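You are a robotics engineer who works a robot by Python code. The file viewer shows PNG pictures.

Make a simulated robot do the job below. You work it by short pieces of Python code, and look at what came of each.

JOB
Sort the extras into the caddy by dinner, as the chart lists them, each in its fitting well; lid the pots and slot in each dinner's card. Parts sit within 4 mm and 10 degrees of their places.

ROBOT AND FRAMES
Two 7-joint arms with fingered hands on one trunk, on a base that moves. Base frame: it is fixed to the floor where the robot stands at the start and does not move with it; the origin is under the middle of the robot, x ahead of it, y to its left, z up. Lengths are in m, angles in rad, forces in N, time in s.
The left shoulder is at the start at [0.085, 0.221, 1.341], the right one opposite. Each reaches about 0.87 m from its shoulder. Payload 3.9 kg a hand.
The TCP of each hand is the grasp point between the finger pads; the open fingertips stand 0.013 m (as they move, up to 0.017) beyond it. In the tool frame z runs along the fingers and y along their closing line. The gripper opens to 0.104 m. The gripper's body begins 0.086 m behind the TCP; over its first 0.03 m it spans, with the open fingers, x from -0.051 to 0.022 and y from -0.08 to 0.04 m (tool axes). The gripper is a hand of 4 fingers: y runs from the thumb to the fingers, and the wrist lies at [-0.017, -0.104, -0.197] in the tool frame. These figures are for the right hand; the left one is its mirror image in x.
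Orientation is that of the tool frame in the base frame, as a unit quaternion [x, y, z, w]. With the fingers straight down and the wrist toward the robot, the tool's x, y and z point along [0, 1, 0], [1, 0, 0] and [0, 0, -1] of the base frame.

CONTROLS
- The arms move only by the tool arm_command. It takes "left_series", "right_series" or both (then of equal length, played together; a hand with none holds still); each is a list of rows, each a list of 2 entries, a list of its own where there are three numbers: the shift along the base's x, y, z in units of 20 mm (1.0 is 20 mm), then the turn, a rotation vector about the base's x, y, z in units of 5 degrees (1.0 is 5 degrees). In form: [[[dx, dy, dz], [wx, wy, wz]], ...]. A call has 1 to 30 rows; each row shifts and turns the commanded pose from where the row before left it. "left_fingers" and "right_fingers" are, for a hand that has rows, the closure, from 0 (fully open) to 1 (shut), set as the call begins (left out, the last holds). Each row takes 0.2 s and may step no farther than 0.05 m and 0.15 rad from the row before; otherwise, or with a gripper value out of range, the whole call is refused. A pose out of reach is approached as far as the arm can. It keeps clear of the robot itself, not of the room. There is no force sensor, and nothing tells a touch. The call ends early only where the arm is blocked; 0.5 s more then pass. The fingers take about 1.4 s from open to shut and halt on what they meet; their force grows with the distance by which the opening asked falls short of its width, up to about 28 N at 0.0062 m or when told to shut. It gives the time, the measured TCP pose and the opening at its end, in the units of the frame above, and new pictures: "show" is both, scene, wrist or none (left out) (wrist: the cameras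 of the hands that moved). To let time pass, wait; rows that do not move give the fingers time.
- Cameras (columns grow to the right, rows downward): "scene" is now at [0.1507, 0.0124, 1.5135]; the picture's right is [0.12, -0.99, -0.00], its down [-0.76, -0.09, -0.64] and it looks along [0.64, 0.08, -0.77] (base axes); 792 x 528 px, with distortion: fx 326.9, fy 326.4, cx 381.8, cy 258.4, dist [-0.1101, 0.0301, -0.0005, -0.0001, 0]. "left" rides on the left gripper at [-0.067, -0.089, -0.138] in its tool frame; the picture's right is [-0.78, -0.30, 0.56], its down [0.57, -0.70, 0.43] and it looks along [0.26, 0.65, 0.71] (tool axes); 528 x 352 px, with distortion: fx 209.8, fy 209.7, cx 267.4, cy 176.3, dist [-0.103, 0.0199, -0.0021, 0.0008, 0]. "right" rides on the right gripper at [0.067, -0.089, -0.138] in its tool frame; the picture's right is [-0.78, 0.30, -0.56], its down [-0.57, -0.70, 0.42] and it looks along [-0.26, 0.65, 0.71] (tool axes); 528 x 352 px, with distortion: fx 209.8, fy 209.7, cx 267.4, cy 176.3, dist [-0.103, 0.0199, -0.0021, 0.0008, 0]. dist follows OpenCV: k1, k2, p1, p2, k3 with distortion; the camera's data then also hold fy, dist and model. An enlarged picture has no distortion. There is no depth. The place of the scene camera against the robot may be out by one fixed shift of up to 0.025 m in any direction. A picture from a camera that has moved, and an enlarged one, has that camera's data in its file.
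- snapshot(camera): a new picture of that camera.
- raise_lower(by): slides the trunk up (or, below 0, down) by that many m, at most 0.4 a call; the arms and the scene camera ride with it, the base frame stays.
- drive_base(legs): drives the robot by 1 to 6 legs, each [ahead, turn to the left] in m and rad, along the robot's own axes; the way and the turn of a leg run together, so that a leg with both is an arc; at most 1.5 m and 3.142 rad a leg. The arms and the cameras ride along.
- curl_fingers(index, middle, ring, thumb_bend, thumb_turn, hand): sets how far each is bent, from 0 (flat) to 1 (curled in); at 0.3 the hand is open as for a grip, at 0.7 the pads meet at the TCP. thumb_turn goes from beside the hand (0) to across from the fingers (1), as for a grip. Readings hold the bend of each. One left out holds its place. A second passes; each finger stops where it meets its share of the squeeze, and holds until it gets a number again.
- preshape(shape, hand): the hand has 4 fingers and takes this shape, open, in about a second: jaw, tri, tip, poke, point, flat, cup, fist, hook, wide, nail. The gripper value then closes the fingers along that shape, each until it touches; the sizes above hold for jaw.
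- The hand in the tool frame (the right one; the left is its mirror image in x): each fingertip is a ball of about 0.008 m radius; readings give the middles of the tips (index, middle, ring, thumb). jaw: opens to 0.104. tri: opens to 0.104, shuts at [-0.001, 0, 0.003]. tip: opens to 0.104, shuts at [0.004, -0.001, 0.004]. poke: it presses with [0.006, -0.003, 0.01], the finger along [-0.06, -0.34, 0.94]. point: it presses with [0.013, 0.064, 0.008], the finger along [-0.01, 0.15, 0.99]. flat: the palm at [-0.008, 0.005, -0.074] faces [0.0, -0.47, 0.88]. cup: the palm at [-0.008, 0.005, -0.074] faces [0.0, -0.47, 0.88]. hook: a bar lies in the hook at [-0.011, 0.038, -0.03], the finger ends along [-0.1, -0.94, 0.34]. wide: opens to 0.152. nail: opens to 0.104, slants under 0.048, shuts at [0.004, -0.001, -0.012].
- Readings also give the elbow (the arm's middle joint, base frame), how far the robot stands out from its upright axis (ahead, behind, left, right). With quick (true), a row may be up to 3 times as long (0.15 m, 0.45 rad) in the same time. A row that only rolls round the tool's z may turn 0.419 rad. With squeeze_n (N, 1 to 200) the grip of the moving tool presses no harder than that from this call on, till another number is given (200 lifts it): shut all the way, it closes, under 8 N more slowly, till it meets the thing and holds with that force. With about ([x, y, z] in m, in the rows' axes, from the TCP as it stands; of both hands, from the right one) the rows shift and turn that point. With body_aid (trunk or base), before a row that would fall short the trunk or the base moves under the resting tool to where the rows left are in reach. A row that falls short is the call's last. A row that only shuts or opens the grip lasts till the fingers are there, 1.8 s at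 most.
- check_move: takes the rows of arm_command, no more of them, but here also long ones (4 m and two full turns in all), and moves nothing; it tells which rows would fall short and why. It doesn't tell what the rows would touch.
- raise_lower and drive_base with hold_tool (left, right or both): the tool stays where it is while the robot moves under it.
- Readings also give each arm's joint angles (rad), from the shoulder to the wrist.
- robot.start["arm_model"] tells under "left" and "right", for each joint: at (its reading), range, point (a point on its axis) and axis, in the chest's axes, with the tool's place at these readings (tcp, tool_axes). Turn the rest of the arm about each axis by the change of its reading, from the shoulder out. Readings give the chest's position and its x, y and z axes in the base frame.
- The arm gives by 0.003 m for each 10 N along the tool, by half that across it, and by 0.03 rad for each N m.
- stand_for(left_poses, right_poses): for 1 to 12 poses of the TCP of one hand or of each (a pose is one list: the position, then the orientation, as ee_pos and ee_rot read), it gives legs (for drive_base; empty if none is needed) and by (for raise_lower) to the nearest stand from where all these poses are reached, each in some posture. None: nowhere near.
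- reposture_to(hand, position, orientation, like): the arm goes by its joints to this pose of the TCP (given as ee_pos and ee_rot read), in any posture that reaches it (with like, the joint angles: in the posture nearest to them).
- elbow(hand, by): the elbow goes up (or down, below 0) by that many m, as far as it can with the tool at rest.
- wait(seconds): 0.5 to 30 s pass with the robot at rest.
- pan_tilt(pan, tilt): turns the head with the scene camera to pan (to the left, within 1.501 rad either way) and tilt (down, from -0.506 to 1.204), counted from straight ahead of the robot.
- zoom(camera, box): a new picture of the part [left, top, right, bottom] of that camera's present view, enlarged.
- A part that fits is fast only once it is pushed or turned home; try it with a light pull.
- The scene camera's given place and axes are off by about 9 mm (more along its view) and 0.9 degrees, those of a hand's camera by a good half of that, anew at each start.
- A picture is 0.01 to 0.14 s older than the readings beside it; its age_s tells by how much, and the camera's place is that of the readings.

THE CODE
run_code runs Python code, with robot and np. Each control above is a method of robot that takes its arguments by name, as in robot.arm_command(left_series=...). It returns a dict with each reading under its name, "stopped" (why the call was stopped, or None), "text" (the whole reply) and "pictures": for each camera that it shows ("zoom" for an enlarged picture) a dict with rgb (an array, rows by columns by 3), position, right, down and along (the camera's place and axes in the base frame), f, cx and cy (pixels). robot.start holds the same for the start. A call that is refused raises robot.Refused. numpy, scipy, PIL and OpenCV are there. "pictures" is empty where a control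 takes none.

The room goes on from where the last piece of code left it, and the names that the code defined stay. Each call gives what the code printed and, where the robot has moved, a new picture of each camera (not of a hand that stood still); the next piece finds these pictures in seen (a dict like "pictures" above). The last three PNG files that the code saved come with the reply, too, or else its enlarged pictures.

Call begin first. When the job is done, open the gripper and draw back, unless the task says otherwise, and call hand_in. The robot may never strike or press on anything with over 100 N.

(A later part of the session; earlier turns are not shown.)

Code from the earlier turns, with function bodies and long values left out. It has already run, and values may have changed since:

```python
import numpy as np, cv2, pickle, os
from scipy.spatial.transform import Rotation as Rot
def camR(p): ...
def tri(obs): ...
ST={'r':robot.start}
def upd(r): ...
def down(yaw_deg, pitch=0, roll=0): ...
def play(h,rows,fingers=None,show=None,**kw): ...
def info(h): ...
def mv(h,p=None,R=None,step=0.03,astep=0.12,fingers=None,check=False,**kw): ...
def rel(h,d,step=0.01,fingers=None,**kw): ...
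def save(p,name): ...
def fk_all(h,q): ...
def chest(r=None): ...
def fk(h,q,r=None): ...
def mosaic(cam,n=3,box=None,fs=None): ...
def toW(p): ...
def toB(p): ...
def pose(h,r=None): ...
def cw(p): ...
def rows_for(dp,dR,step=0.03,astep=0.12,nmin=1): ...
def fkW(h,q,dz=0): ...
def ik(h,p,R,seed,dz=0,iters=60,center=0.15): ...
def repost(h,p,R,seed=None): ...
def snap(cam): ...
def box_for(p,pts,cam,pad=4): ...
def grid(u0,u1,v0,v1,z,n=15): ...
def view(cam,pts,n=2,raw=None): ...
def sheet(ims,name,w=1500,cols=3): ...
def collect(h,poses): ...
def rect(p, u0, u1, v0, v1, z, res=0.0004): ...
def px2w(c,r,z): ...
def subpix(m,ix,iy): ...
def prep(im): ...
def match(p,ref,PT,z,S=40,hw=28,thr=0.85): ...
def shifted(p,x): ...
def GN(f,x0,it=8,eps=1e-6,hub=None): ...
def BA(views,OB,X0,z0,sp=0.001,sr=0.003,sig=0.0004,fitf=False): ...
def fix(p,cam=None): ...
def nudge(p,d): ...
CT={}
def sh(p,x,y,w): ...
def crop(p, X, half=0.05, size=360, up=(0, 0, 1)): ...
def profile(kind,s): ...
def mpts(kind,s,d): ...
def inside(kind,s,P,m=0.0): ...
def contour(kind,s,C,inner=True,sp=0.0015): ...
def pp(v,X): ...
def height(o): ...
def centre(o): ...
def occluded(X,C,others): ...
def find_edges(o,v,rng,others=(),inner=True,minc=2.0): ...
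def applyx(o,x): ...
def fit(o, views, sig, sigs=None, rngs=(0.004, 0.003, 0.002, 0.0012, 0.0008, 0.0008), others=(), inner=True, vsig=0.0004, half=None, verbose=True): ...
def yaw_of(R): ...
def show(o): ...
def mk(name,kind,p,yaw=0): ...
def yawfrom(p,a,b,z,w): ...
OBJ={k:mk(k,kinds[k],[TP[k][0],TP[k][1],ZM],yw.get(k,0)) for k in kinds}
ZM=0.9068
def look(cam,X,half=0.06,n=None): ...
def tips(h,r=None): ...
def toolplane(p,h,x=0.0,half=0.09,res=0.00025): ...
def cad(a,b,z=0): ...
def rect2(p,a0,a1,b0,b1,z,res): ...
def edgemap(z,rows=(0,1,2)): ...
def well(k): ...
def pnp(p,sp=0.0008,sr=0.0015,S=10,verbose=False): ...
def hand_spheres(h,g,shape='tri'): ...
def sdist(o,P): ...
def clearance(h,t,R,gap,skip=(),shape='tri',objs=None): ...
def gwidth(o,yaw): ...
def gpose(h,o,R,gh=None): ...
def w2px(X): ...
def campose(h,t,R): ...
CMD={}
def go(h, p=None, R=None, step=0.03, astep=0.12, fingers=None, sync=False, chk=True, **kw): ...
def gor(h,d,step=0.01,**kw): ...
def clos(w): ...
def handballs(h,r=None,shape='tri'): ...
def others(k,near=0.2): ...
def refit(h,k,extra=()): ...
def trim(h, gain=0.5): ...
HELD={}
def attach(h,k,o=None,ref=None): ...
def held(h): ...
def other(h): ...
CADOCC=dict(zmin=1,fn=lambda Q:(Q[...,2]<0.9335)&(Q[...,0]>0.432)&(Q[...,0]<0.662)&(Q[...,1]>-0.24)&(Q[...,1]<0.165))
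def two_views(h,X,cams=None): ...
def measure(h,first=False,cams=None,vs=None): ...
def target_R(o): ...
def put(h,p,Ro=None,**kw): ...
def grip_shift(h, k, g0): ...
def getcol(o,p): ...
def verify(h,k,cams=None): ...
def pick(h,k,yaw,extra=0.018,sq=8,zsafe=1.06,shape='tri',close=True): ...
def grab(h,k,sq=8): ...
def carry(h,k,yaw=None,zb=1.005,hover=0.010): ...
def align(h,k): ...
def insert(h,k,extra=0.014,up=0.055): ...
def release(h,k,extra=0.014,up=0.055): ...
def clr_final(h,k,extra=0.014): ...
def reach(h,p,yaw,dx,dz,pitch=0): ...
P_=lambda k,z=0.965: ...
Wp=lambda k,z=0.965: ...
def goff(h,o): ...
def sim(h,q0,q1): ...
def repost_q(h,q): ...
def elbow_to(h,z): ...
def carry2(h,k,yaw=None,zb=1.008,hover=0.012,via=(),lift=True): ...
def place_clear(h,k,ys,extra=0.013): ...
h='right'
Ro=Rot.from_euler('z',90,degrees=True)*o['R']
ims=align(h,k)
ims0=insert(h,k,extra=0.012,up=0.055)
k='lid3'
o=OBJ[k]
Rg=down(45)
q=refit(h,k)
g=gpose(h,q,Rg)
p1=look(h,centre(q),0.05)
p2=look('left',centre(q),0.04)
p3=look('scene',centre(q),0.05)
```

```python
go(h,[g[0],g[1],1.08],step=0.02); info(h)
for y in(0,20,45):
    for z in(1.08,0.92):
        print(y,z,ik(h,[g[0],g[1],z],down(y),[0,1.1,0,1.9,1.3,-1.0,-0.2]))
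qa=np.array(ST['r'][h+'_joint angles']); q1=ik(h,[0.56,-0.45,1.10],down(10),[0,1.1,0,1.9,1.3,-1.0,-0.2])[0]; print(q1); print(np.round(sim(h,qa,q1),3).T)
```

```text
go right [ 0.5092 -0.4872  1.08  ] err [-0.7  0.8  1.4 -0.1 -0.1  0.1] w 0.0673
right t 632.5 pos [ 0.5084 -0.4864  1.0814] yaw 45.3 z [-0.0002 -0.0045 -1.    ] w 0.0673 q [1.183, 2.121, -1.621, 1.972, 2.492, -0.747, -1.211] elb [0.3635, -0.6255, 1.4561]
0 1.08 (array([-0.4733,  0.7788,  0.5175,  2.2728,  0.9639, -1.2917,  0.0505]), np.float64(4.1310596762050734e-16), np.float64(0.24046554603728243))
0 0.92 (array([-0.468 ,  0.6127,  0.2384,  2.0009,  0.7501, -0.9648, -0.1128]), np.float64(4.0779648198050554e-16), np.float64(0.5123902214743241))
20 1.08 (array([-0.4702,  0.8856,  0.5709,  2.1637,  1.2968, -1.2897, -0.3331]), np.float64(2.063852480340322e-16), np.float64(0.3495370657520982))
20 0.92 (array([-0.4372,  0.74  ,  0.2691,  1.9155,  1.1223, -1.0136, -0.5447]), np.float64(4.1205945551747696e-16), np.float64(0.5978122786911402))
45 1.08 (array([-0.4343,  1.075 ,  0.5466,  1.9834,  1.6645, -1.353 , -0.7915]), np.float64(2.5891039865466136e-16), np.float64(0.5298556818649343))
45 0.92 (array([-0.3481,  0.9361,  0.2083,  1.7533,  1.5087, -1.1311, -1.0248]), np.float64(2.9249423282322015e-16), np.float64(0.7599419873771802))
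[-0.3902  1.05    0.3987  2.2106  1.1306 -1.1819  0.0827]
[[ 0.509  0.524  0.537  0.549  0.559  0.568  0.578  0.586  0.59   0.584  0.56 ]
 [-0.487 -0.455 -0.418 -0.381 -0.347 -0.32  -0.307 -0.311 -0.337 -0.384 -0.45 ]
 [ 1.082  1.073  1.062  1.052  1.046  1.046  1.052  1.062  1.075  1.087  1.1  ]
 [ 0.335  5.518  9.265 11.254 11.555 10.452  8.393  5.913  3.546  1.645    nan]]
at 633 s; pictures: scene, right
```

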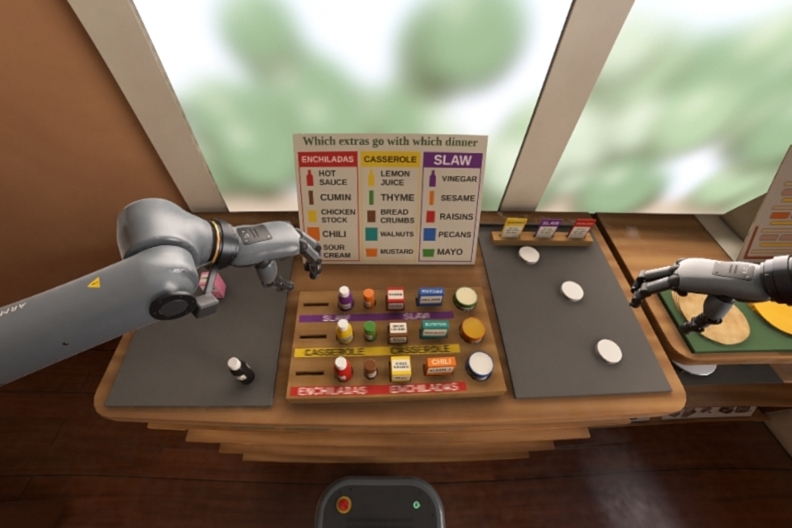

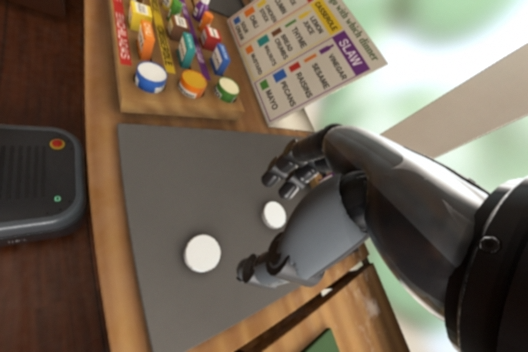

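```python
go(h,[g[0],g[1],1.13],step=0.025)
q1=ik(h,[0.56,-0.45,1.13],down(15),[0,1.2,0,1.9,1.3,-1.0,-0.2],center=0.02)[0]; repost_q(h,q1)
Rg=down(20); g=gpose(h,OBJ[k],Rg)
go(h,[g[0],g[1],1.0],Rg); trim(h); go(h,[g[0],g[1],0.955],step=0.02); trim(h); info(h)
q=refit(h,k); OBJ[k]=q; g=gpose(h,q,Rg)
go(h,[g[0],g[1],0.935],step=0.01); trim(h,0.4); go(h,[g[0],g[1],0.924],step=0.005,fingers=clos(0.060)); trim(h,0.3); print(tips(h)-[0,0,ZM],ST['r'][h+'_fingertips'])
for z in(0.921,0.9195,0.918):
    go(h,[g[0],g[1],z],step=0.002); print((tips(h)[:,2]-ZM)*1000,ST['r'][h+'_fingertips'],ST['r'][h+'_bend'])
p1=look(h,centre(q),0.05); p2=look('left',centre(q),0.04); p3=look('scene',centre(q),0.05)
sheet([crop(p,centre(q),0.055,600) for p in(p1,p2,p3)],'a',cols=3,w=1800)
```

```text
go right [ 0.5092 -0.4872  1.13  ] err [-0.5 -0.6  1.3 -0.1 -0.1 -0. ] w 0.0673
right t 637.0 pos [ 0.5598 -0.4506  1.1293] yaw 14.8 z [ 0.0014  0.0014 -1.    ] w 0.0673 q [-0.433, 1.169, 0.485, 2.199, 1.307, -1.157, 0.014] elb [0.3256, -0.6385, 1.2546]
 go right [ 0.5095 -0.4873  1.    ] err [-0.5 -0.4 -0.7 -0.2 -0.1  0.3] w 0.0673
 go right [ 0.5095 -0.4873  0.955 ] err [ 0.7  1.2 -0.1  0.1  0.  -0. ] w 0.0673
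right t 639.6 pos [ 0.5102 -0.4861  0.9549] yaw 20.2 z [ 0.  0. -1.] w 0.0673 q [-0.531, 0.955, 0.26, 1.99, 1.243, -0.906, -0.426] elb [0.2767, -0.6092, 1.2043]
lid3 p [ 0.5096 -0.4875  0.9068] yaw 0.0 lean(deg u,v) [0. 0.] s [25.5  9.8] inl [92] sd [0.2 0.2 0.  0.  0.  0. ]
  shift [0.4 0.4 0. ]
 go right [ 0.5099 -0.4868  0.935 ] err [ 1.   1.   0.7 -0.1  0.  -0. ] w 0.0673
 go right [ 0.5099 -0.4868  0.924 ] err [-0.1 -0.6  0.4  0.1  0.  -0. ] w 0.0614
[[ 0.5417 -0.4653  0.0124]
 [ 0.5491 -0.4849  0.0133]
 [ 0.5137 -0.5179  0.0716]
 [ 0.4735 -0.5004  0.0143]] [[0.0097, 0.0376, 0.0052], [-0.0112, 0.0378, 0.0043], [-0.03, -0.0068, -0.054], [0.0003, -0.0385, 0.0033]]
 go right [ 0.5099 -0.4868  0.921 ] err [-0.1 -0.6 -0.1 -0.1  0.  -0. ] w 0.0622
[ 8.8425  9.7989 68.1866 11.5325] [[0.0097, 0.0376, 0.0052], [-0.0112, 0.0378, 0.0043], [-0.03, -0.0068, -0.054], [-0.0001, -0.0388, 0.0026]] [0.46, 0.47, 0.95, 0.46, 1.0]
 go right [ 0.5099 -0.4868  0.9195] err [-0.1  0.5  2.1 -0.  -0.1 -0. ] w 0.0616
[ 9.6181 10.5552 68.8466 12.1638] [[0.0097, 0.0376, 0.0052], [-0.0112, 0.0378, 0.0043], [-0.03, -0.0068, -0.054], [-0.0001, -0.0388, 0.0026]] [0.46, 0.47, 0.95, 0.46, 1.0]
 go right [ 0.5099 -0.4868  0.918 ] err [ 0.1  0.6  3.4 -0.  -0.1 -0. ] w 0.0606
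[ 9.4181 10.3552 68.6466 11.9638] [[0.0097, 0.0376, 0.0052], [-0.0112, 0.0378, 0.0043], [-0.03, -0.0068, -0.054], [-0.0001, -0.0388, 0.0026]] [0.47, 0.47, 0.95, 0.46, 1.0]
at 643 s; pictures: scene, right, a.png
```

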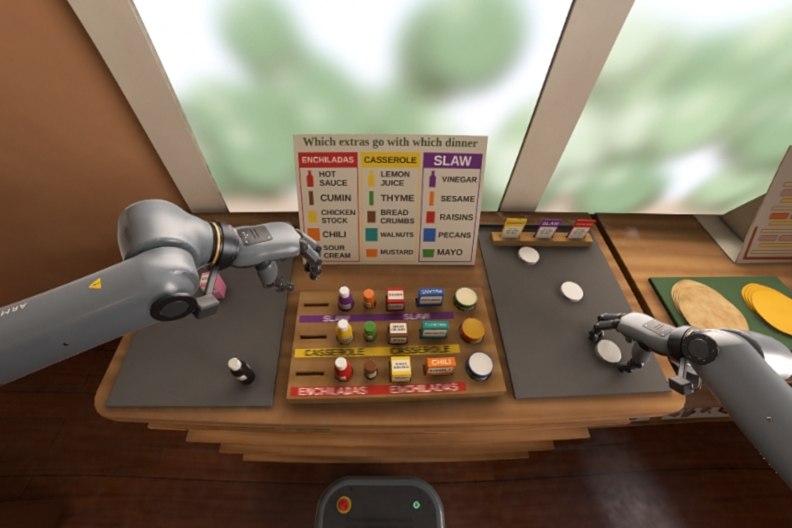

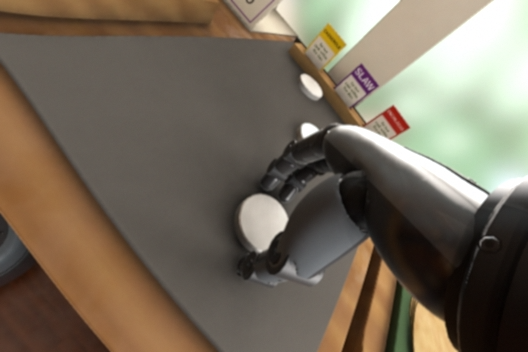

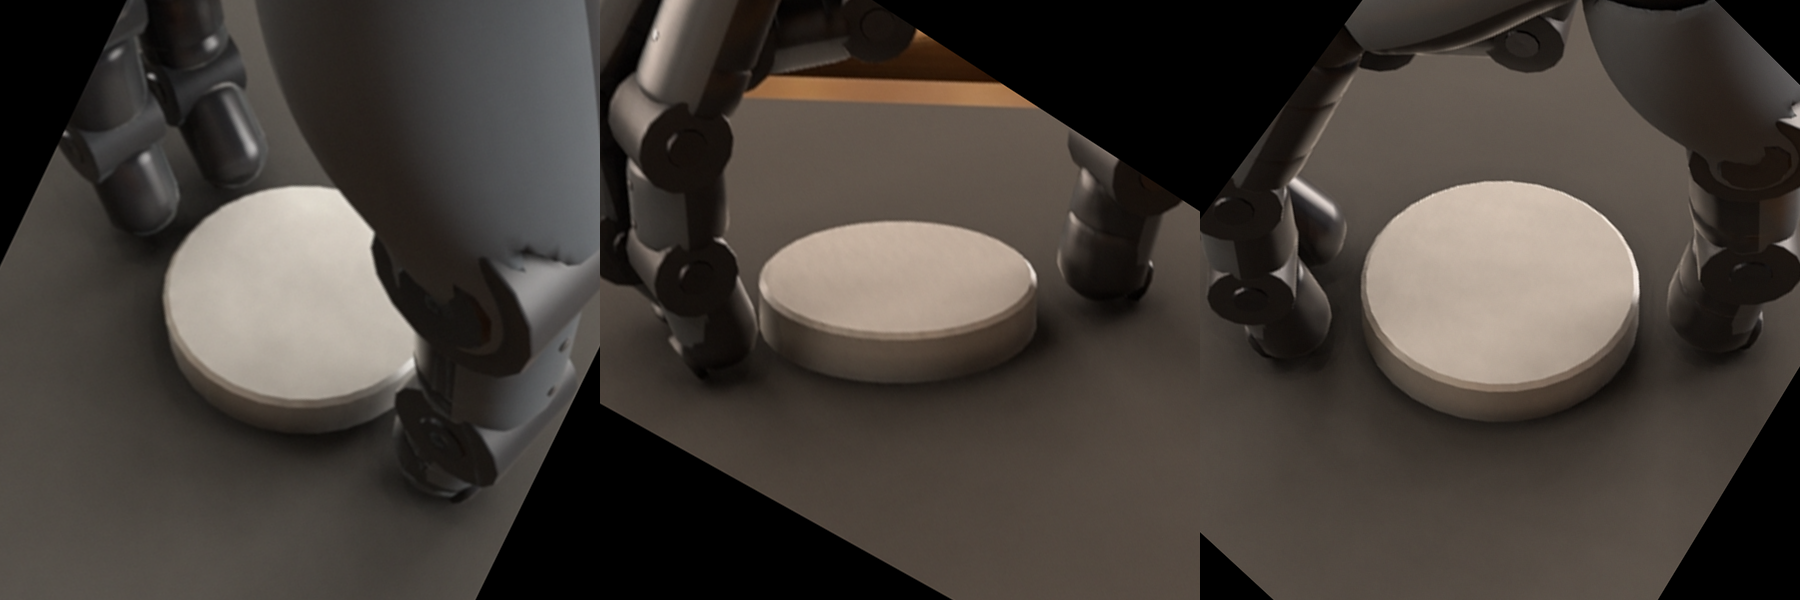

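```python
Rg=down(20,1.0)
go(h,[g[0],g[1],0.9203],Rg,step=0.002); print((tips(h)[:,2]-ZM)*1000)
for i in range(3):
    r=go(h,fingers=1.0,squeeze_n=3); print(r['time_s'],r[h+'_fingertips'],(tips(h)[:,2]-ZM)*1000)
p1=look(h,centre(q),0.05); p2=look('left',centre(q),0.04)
attach(h,k); gor(h,[0,0,0.006],step=0.003); print(ST['r'][h+'_fingertips'])
p3=look(h,centre(q),0.05); p4=look('left',centre(q),0.04)
sheet([crop(p,centre(q),0.05,450) for p in(p1,p2,p3,p4)],'a',cols=4,w=1800)
```

```text
go right [ 0.5099 -0.4868  0.9203] err [-1.4 -0.6 -0.2 -0.1  0.4  0.3] w 0.0581
[10.8095  9.3925 67.19   10.9841]
 go right [ 0.5099 -0.4868  0.9203] err [-1.  -0.5  0.1 -0.2  0.5  0.3] w 0.0445
644.9 [[0.0092, 0.0271, 0.0045], [-0.0111, 0.0287, 0.0039], [-0.0296, -0.0067, -0.0571], [0.0004, -0.0343, 0.0033]] [ 9.3444  9.9546 70.6319  9.9934]
 go right [ 0.5099 -0.4868  0.9203] err [-1.  -0.4  0.1 -0.2  0.5  0.3] w 0.0445
645.2 [[0.0092, 0.0271, 0.0045], [-0.0111, 0.0287, 0.0039], [-0.0304, -0.0072, -0.0588], [0.0004, -0.0343, 0.0033]] [ 9.3444  9.9546 72.3272  9.9934]
 go right [ 0.5099 -0.4868  0.9203] err [-1.  -0.4  0.1 -0.2  0.5  0.3] w 0.0443
645.5 [[0.0092, 0.0271, 0.0045], [-0.0111, 0.0287, 0.0039], [-0.0304, -0.0072, -0.0588], [0.0003, -0.0335, 0.0028]] [ 9.3444  9.9546 72.3272 10.5006]
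 go right [ 0.5099 -0.4868  0.9263] err [ 0.1  0.7 -0.7 -0.1  0.4  0.3] w 0.0443
[[0.0092, 0.0271, 0.0045], [-0.0111, 0.0287, 0.0039], [-0.0304, -0.0072, -0.0588], [0.0003, -0.0335, 0.0028]]
at 646 s; pictures: scene, right, a.png
```

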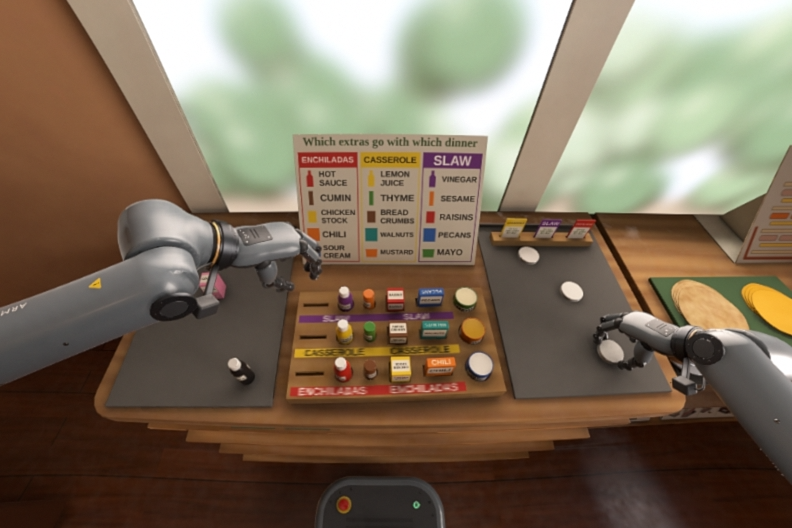

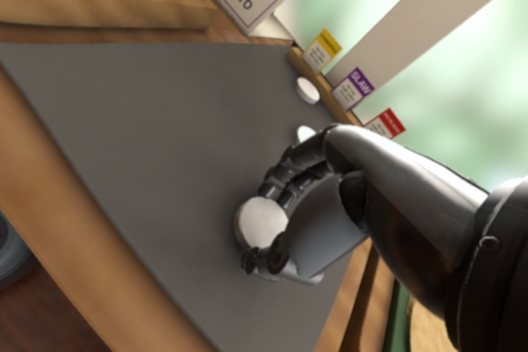

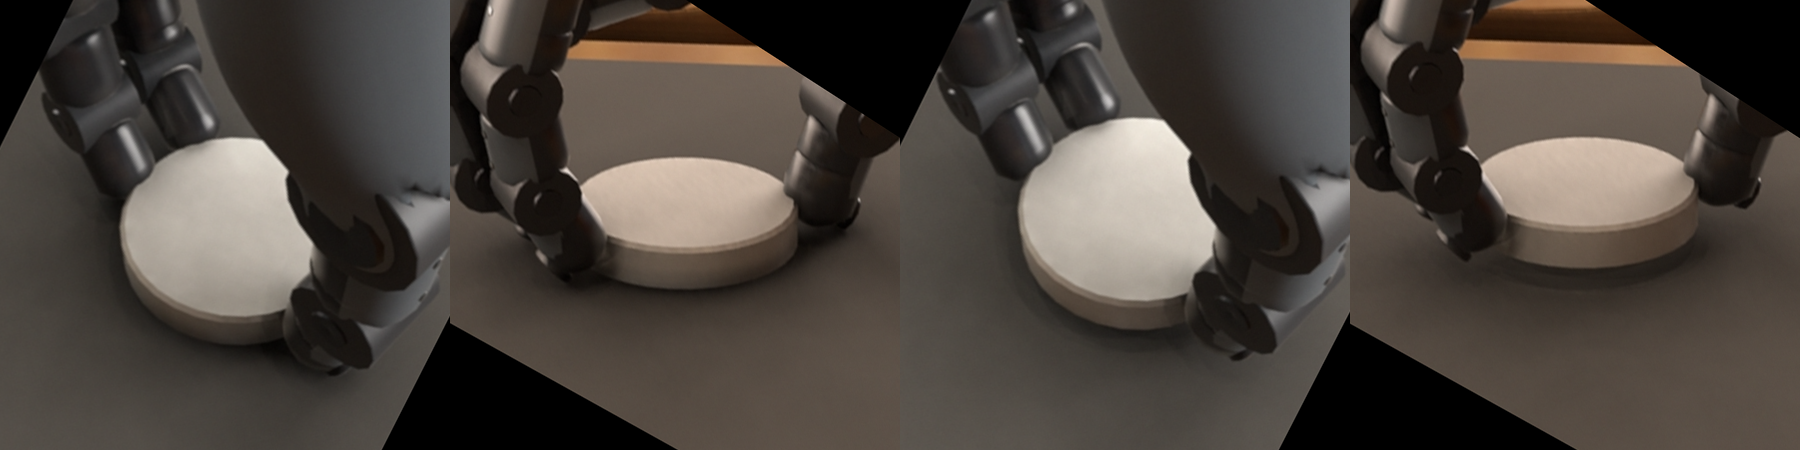

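```python
def intool(h,p,o,sig=[.003,.003,.002,.03,.03,0]):
    q=fit(o,[p],sig,others=handballs(h),vsig=0.00005,verbose=False,rngs=(.004,.003,.002,.0012,.0008,.0008)); Rc=camR(p); pc=(q['p']-p['position'])@Rc
    print('in camera',np.round(pc*1000,2),'tool',np.round((CT[h][0]+CT[h][1].apply(pc))*1000,1),'axis',np.round(np.degrees(CT[h][1].apply(Rc.T@q['R'].apply([0,0,1]))[:2]),1),q['inl']); return q
qa_=intool(h,p1,OBJ[k]); qb_=intool(h,p3,held(h))
upd(robot.wait(seconds=5)); print(ST['r'][h+'_fingertips'])
p5=look(h,centre(q),0.05); qc_=intool(h,p5,held(h)); sheet(qa_['ims']+qb_['ims']+qc_['ims'],'a',cols=3,w=1500)
```

```text
in camera [ -6.36  44.47 180.02] tool [-1.6 -2.5 14.1] axis [-0.1  0.9] [66]
in camera [ -6.25  44.46 179.93] tool [-1.7 -2.5 14. ] axis [-0.1  1. ] [54]
[[0.0092, 0.0271, 0.0045], [-0.0111, 0.0287, 0.0039], [-0.0301, -0.0063, -0.0591], [0.0003, -0.0335, 0.0028]]
in camera [ -6.46  44.38 179.72] tool [-1.4 -2.7 14. ] axis [-0.1  0.9] [55]
at 651 s; pictures: scene, a.png
```

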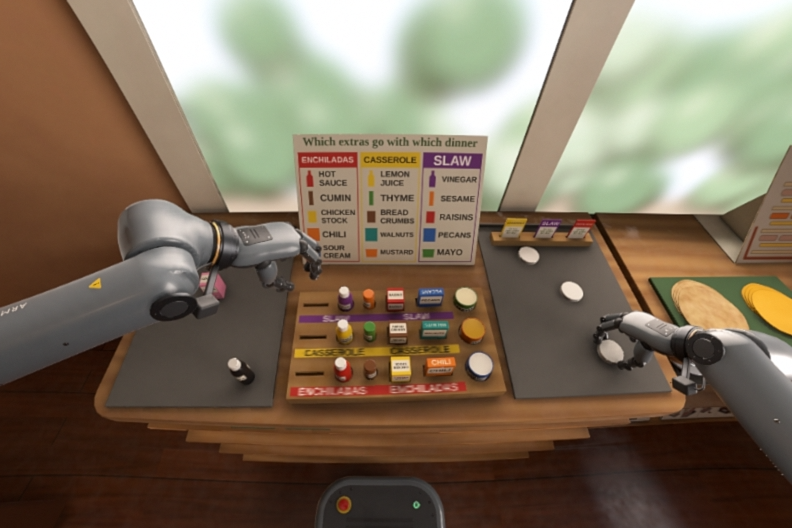

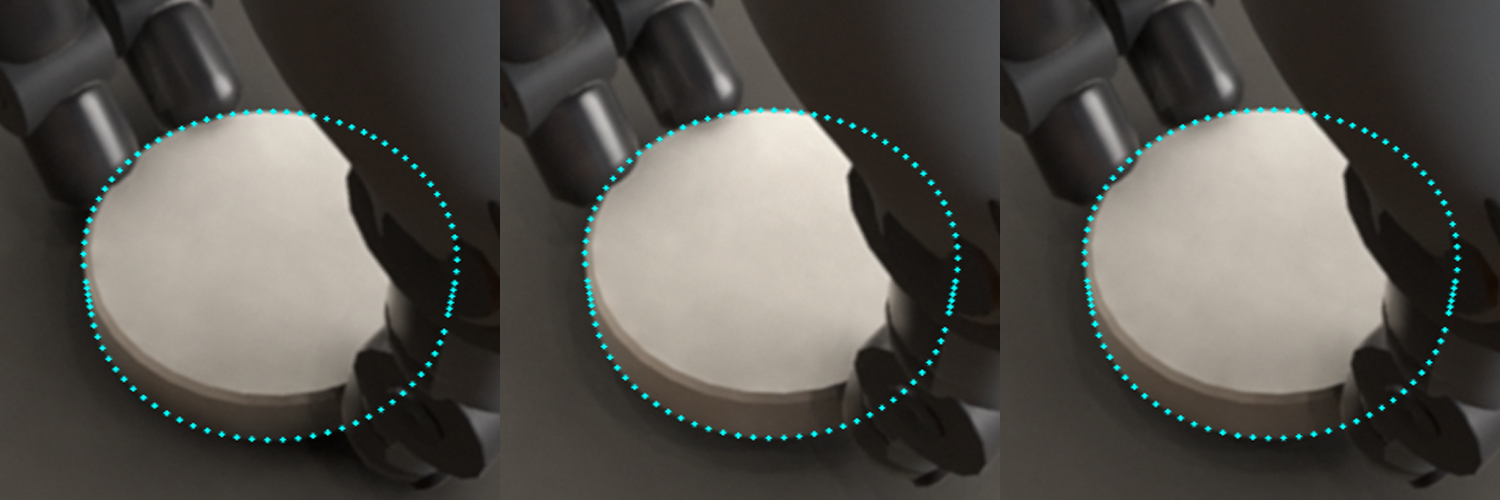

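```python
for pot in('mayo','mustard','sour'):
    o=OBJ[pot]; vs=two_views(h,centre(o)+[0,0,0.015],('left','scene'))
    qq=fit(o,vs,[.001,.001,.001,.005,.005,0],others=others(pot)+[CADOCC],vsig=0.00015,rngs=(.0015,.001,.0008,.0008)); print(pot,'moved',np.round((qq['p']-o['p'])*1000,1),'top',qq['p']+qq['R'].apply([0,0,.046])); OBJ[pot]=qq
def ptop(pot): o=OBJ[pot]; return o['p']+o['R'].apply([0,0,.046])
# exact in-tool pose from the hand camera
pc=(qc_['p']-p5['position'])@camR(p5); HELD[h]=(k,CT[h][0]+CT[h][1].apply(pc),CT[h][1]*Rot.from_matrix(camR(p5).T)*qc_['R'])
def measure_lid(h,pot,first=False):
    o=held(h); k=o['name']; vs=two_views(h,centre(o),(h,'left','scene')); OBJ[k]=o
    q=fit(o,vs,[.0015,.0015,.001,.012,.012,0],others=[v for v in others(k) if v['name']!=pot]+handballs(h),vsig=[0.00015,0.00015,0.0003],rngs=(.002,.0015,.001,.0008,.0008)); OBJ[k]=q; attach(h,k); q['vs']=vs
    print('  lid vs pot top (mm)',np.round((q['p']-ptop(pot))*1000,1),'moved in fit',np.round((q['p']-o['p'])*1000,1)); return q
def carry_lid(h,pot,yaw):
    o=held(h); gor(h,[0,0,0.99-o['p'][2]],step=0.012); o=held(h); cur=np.degrees(np.arctan2(*CMD[h][1].apply([0,1,0])[[1,0]]))
    Ro=target_R(dict(o,R=Rot.from_euler('z',yaw-cur,degrees=True)*o['R'])); T_=ptop(pot)
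    put(h,[T_[0],-0.32,0.99],Ro,step=0.02,astep=0.08); put(h,[T_[0],T_[1],0.99],Ro,step=0.02); put(h,T_+[0,0,0.007],Ro,step=0.01); info(h)
pot='mustard'; carry_lid(h,pot,45); q=measure_lid(h,pot); sheet(q['ims'],'a',cols=3,w=1500)
```

```text
pnp left 11 [-0.7 -0.7 -0.4 -0.4  0.6 -0.8] rms 0.06
pnp scene 8 [-0.2  0.1  0.4  0.  -0.1 -0.1] rms 0.03
mayo p [ 0.6293 -0.194   0.9096] yaw 0.0 lean(deg u,v) [-0.3  0.2] s [23.1 46. ] inl [101, 112] sd [0.2 0.3 0.3 3.9 4.1 0. ]
mayo moved [ 0.  -0.   0.2] top [ 0.629  -0.1939  0.9556]
pnp left 18 [-0.7 -0.9 -0.8 -0.5  0.6 -0.5] rms 0.06
pnp scene 14 [-0.   0.1  0.1 -0.1 -0.1 -0. ] rms 0.04
mustard p [ 0.5552 -0.1955  0.9097] yaw 15.0 lean(deg u,v) [-0.1  0. ] s [23.1 46. ] inl [91, 111] sd [0.2 0.3 0.3 4.4 4.5 0. ]
mustard moved [-0.2 -0.1  0.1] top [ 0.5551 -0.1955  0.9557]
pnp left 11 [-0.7 -0.9 -0.8 -0.5  0.9 -0.3] rms 0.07
pnp scene 24 [ 0.2  0.2  0.  -0.4  0.3 -0. ] rms 0.04
sour p [ 0.4827 -0.1963  0.9095] yaw 10.0 lean(deg u,v) [0.2 0.3] s [23.1 46. ] inl [103, 112] sd [0.2 0.2 0.3 3.9 4.2 0. ]
sour moved [0.  0.1 0.2] top [ 0.4828 -0.196   0.9555]
 go right [ 0.5099 -0.4868  1.004 ] err [-0.8  0.   0.5 -0.1  0.4  0.3] w 0.0438
 go right [ 0.5558 -0.3173  1.004 ] err [-0.2 -0.5  0.9 -0.2  0.2  0. ] w 0.0438
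 go right [ 0.5558 -0.1928  1.004 ] err [ 1.3  0.9  0.5  0.1  0.2 -0.2] w 0.0429
 go right [ 0.5558 -0.1928  0.9767] err [-0.5 -0.7 -0.9  0.1  0.2 -0.2] w 0.0429
right t 658.3 pos [ 0.5553 -0.1935  0.9758] yaw 44.8 z [ 0.0087  0.0112 -0.9999] w 0.0429 q [-0.08, 0.902, -0.412, 2.281, 0.799, -1.025, -0.059] elb [0.3758, -0.5722, 1.1554]
pnp right 14 [ 0.5 -0.5  0.3  0.3 -0.5  0. ] rms 0.03
pnp left 19 [-0.6 -0.9 -0.6 -0.1  0.7 -0.8] rms 0.07
pnp scene 13 [-0.1  0.   0.1  0.2 -0.3 -0.3] rms 0.05
lid3 p [ 0.5556 -0.1958  0.9613] yaw 24.9 lean(deg u,v) [-0.  -0.7] s [25.5  9.8] inl [49, 71, 79] sd [0.2 0.2 0.2 6.4 7.7 0. ]
  lid vs pot top (mm) [ 0.5 -0.3  5.6] moved in fit [ 0.5 -0.3 -1.4]
at 658 s; pictures: scene, right, a.png
```

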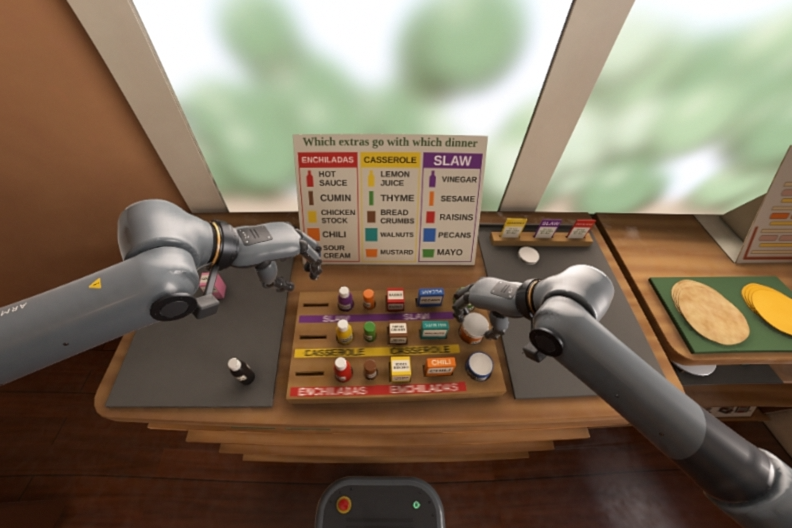

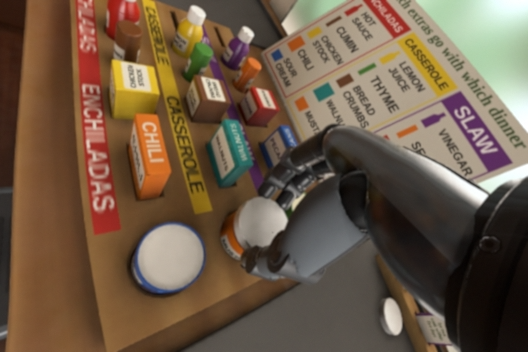

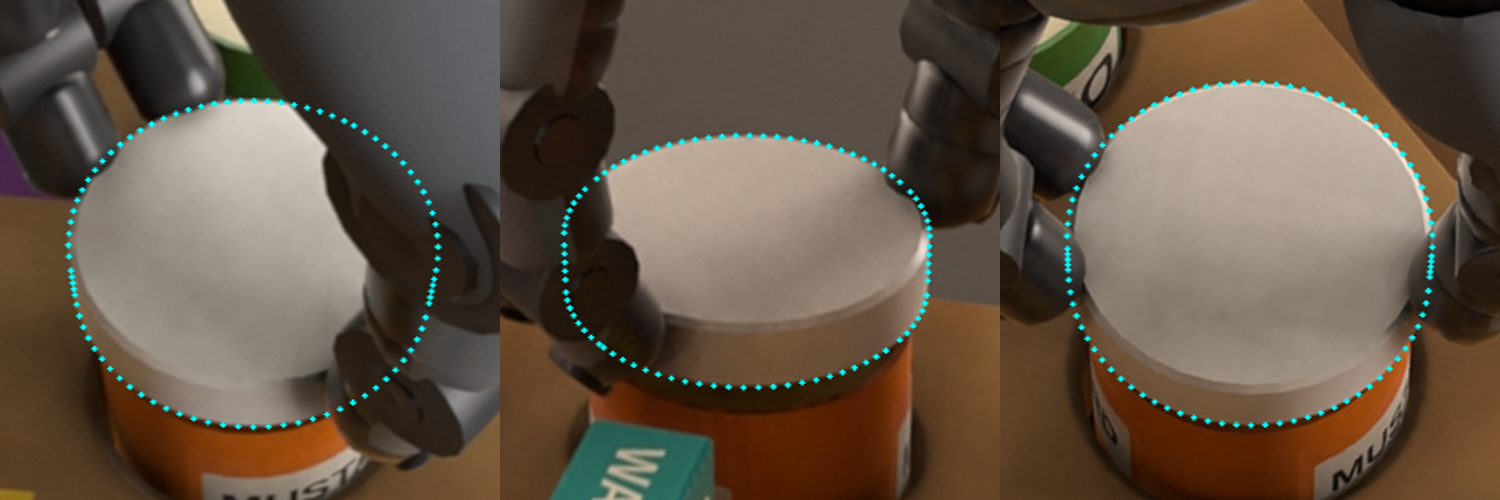

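```python
T_=ptop(pot); Ro=target_R(held(h)); put(h,T_+[0,0,0.002],Ro,step=0.003); q=measure_lid(h,pot); ims=q['ims']
Ro=held(h)['R'] if np.hypot(*held(h)['R'].apply([0,0,1])[:2])<0.015 else target_R(held(h))
put(h,T_+[0,0,0.001],Ro,step=0.003); put(h,T_+[0,0,-0.003],Ro,step=0.0015); q=measure_lid(h,pot); ims+=q['ims']; print(ST['r'][h+'_fingertips'])
sheet(ims,'a',cols=3,w=1500)
```

```text
go right [ 0.5553 -0.1923  0.9731] err [ 0.7 -0.   0.1  0.2  0.2 -0.1] w 0.0433
pnp right 14 [-1.5 -0.1 -0.1  0.5  1.6  0.3] rms 0.03
pnp left 19 [-0.6 -0.9 -0.5 -0.1  0.8 -0.7] rms 0.07
pnp scene 13 [-0.2  0.   0.1  0.2 -0.2 -0.3] rms 0.05
lid3 p [ 0.5558 -0.1953  0.9581] yaw 24.9 lean(deg u,v) [ 0.1 -0.1] s [25.5  9.8] inl [50, 71, 78] sd [0.2 0.2 0.2 6.3 7.4 0. ]
  lid vs pot top (mm) [0.7 0.2 2.4] moved in fit [0.7 0.2 0.4]
 go right [ 0.5546 -0.1925  0.9716] err [-0.3  0.9  0.7  0.2  0.2 -0.1] w 0.0427
 go right [ 0.5546 -0.1925  0.9676] err [-0.7  0.   0.8  0.2  0.2 -0.1] w 0.0427
pnp right 14 [-0.5 -0.2 -0.5  0.2  1.  -0.7] rms 0.03
pnp left 19 [-0.6 -0.9 -0.6 -0.2  0.7 -0.8] rms 0.07
pnp scene 13 [-0.1  0.   0.1  0.  -0.2 -0.1] rms 0.03
lid3 p [ 0.5544 -0.1954  0.9533] yaw 24.9 lean(deg u,v) [-0.9  0.9] s [25.5  9.8] inl [47, 64, 78] sd [0.2 0.2 0.3 7.6 8.8 0. ]
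  lid vs pot top (mm) [-0.7  0.1 -2.4] moved in fit [-0.7  0.1  0.6]
[[0.0092, 0.0271, 0.0045], [-0.0111, 0.0287, 0.0039], [-0.0301, -0.0063, -0.0591], [-0.0002, -0.0332, 0.0031]]
at 660 s; pictures: scene, right, a.png
```

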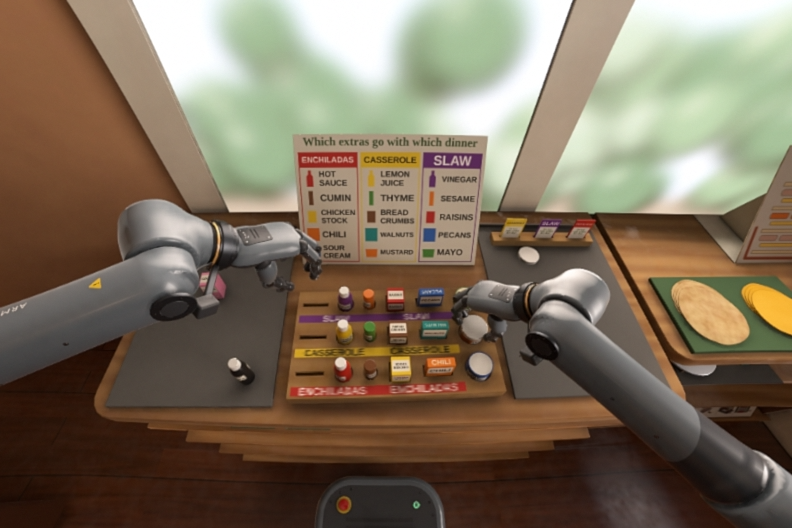

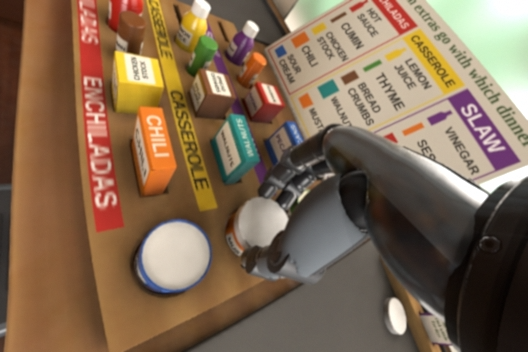

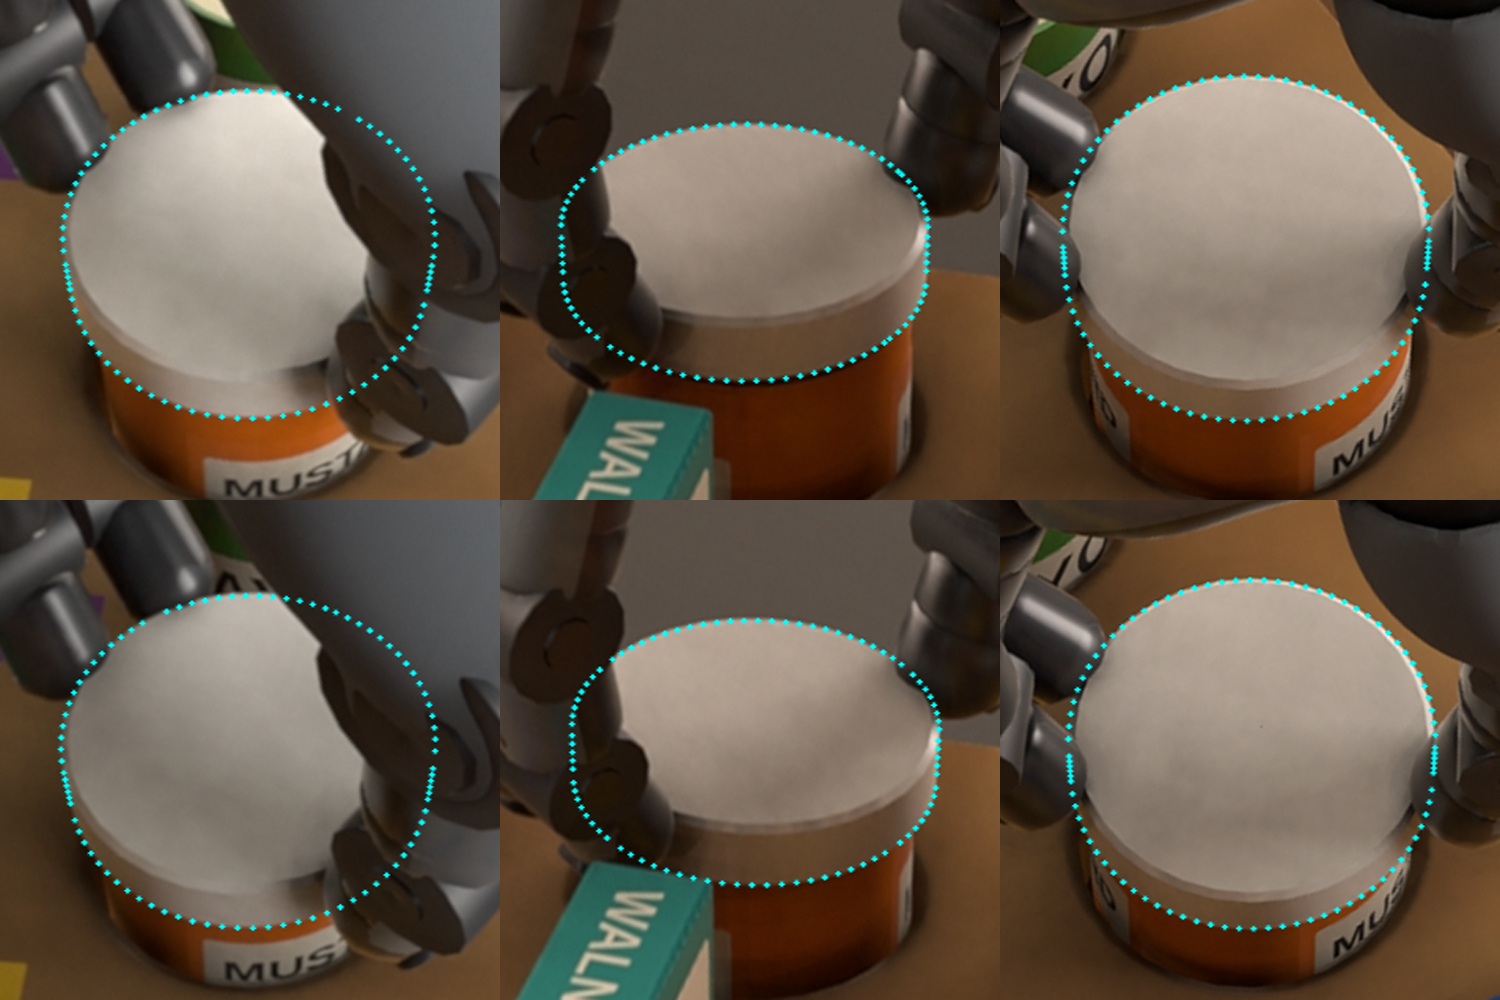

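```python
def lidfit(h,pot,k,z0=None,cams=('left','scene'),balls=True):
    o=dict(OBJ[k]); 
    if z0 is not None: o['p']=ptop(pot)+[0,0,z0]; o['R']=target_R(o)
    vs=two_views(h,centre(o),cams)
    q=fit(o,vs,[.001,.001,.003,.03,.03,0],others=[v for v in others(k) if v['name']!=pot]+(handballs(h) if balls else []),vsig=[0.0003 if c=='scene' else 0.00015 for c in cams],rngs=(.004,.003,.002,.0015,.001,.0008)); OBJ[k]=q; q['vs']=vs
    print('  lid vs pot top (mm)',np.round((q['p']-ptop(pot))*1000,1)); return q
gor(h,[0.0003,0,-0.0025],step=0.001); print(ST['r'][h+'_fingertips']); q=lidfit(h,pot,k,-0.004,(h,'left','scene')); ims=q['ims']
gor(h,[0,0,-0.0025],step=0.001); print(ST['r'][h+'_fingertips']); q=lidfit(h,pot,k,-0.005,(h,'left','scene')); ims+=q['ims']
sheet(ims,'a',cols=3,w=1500)
```

```text
go right [ 0.5549 -0.1925  0.9651] err [-0.7 -0.8  0.8  0.2  0.2 -0.1] w 0.0427
[[0.0092, 0.0271, 0.0045], [-0.0111, 0.0287, 0.0039], [-0.0301, -0.0063, -0.0591], [-0.0002, -0.0332, 0.0031]]
pnp right 15 [-0.2 -0.2  0.3  0.1  0.3  1.3] rms 0.03
pnp left 19 [-0.7 -0.9 -0.6 -0.2  0.6 -0.7] rms 0.06
pnp scene 13 [-0.1  0.   0.1  0.  -0.2 -0. ] rms 0.03
lid3 p [ 0.5544 -0.1953  0.95  ] yaw 24.9 lean(deg u,v) [-0.1 -0.3] s [25.5  9.8] inl [50, 66, 74] sd [ 0.2  0.2  0.2  8.4 10.1  0. ]
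  lid vs pot top (mm) [-0.7  0.2 -5.7]
 go right [ 0.5549 -0.1925  0.9626] err [ 0.1  0.5  0.8  0.2  0.2 -0.1] w 0.0427
[[0.0092, 0.0271, 0.0045], [-0.0111, 0.0287, 0.0039], [-0.0301, -0.0063, -0.0591], [-0.0002, -0.0332, 0.0031]]
pnp right 13 [ 1.1 -0.9  0.5  0.   0.1 -1.8] rms 0.04
pnp left 19 [-0.7 -0.9 -0.6 -0.3  0.7 -0.6] rms 0.06
pnp scene 13 [-0.1  0.1  0.1  0.  -0.1 -0. ] rms 0.03
lid3 p [ 0.5548 -0.1952  0.9482] yaw 24.9 lean(deg u,v) [-0.1 -0.2] s [25.5  9.8] inl [48, 64, 76] sd [ 0.2  0.2  0.3  8.5 10.5  0. ]
  lid vs pot top (mm) [-0.3  0.3 -7.5]
at 662 s; pictures: scene, right, a.png
```

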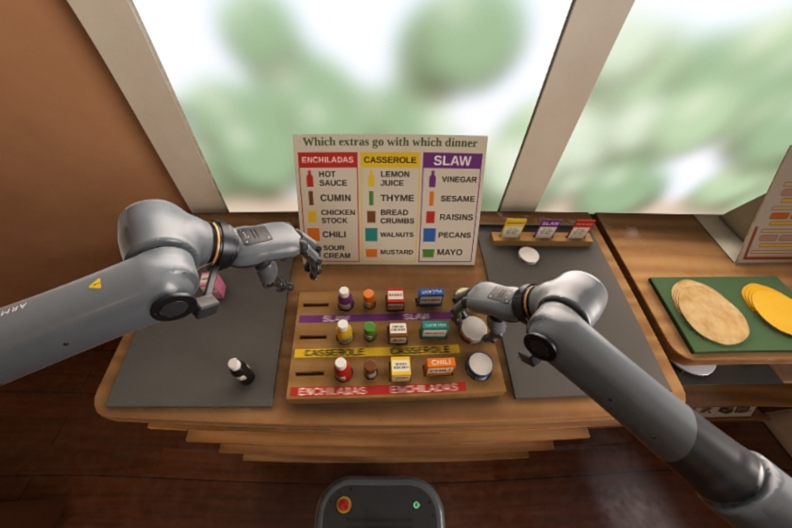

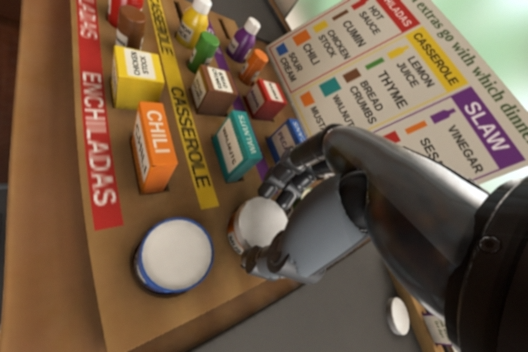

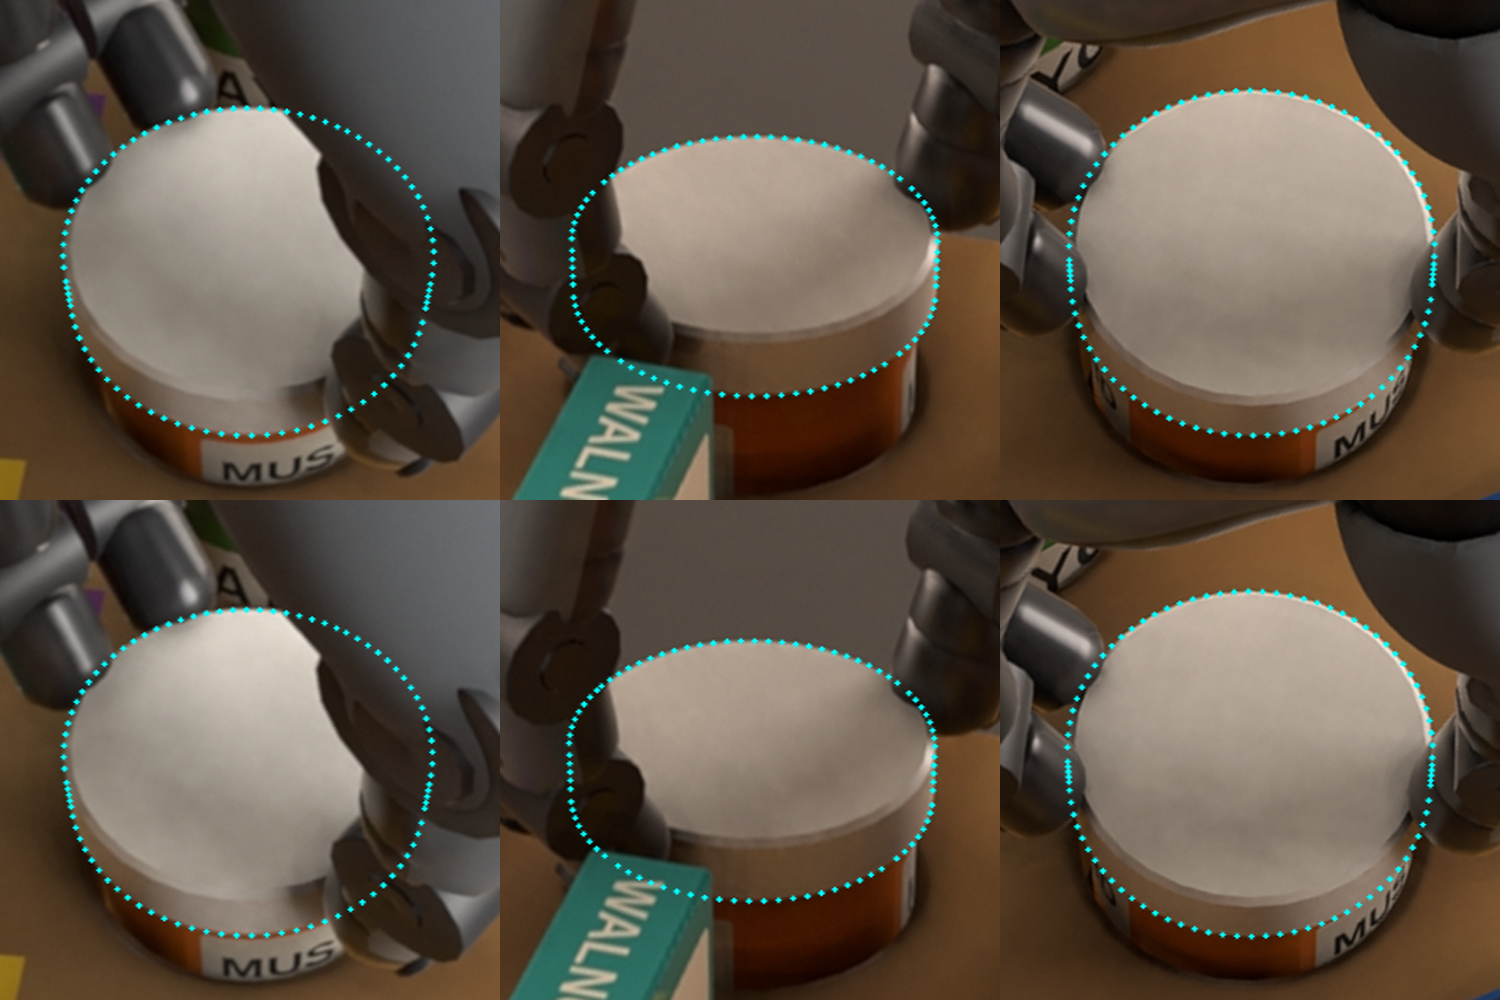

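```python
gor(h,[0,0,-0.001],step=0.001)
go(h,fingers=clos(0.060)); HELD.pop(h); gor(h,[0,0,0.05],step=0.01); trim(h)
q=lidfit(h,pot,k,-0.008,(h,'left','scene')); ims=q['ims']
gor(h,[0,0,0.02]); r=upd(robot.preshape(shape='poke',hand=h)); print(r[h+'_fingertips'],r[h+'_bend'])
p=look('left',pose(h)[0]+[0,0,0.01],0.08); sheet(ims+[crop(p,pose(h)[0]+[0,0,0.0],0.09,500)],'a',cols=4,w=1800)
```

```text
go right [ 0.5549 -0.1925  0.9616] err [ 0.1 -0.   1.6  0.2  0.1 -0.2] w 0.0427
 go right [ 0.5549 -0.1925  0.9616] err [ 0.1 -0.1  1.2  0.2  0.2 -0.1] w 0.0603
 go right [ 0.5549 -0.1925  1.0116] err [ 0.5 -1.   1.5  0.2  0.2 -0.1] w 0.0608
pnp right 14 [-0.5  0.3  0.7  0.8  0.7 -0.6] rms 0.03
pnp left 19 [-0.6 -0.9 -0.7 -0.2  0.7 -0.9] rms 0.05
pnp scene 14 [-0.1  0.1  0.2  0.1 -0.1 -0.2] rms 0.04
lid3 p [ 0.5549 -0.1953  0.9481] yaw 24.9 lean(deg u,v) [-0.1  0. ] s [25.5  9.8] inl [93, 104, 115] sd [0.2 0.2 0.2 7.8 8.6 0. ]
  lid vs pot top (mm) [-0.1  0.2 -7.6]
 go right [ 0.5551 -0.193   1.0324] err [-0.8  0.8 -1.4  0.1  0.1 -0.1] w 0.0608
[[0.0062, -0.0068, 0.0004], [-0.0113, -0.0033, -0.041], [-0.0294, -0.0067, -0.0474], [0.018, 0.0022, -0.0343]] [0.73, 0.9, 0.91, 1.0, 0.84]
at 668 s; pictures: scene, right, a.png
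```

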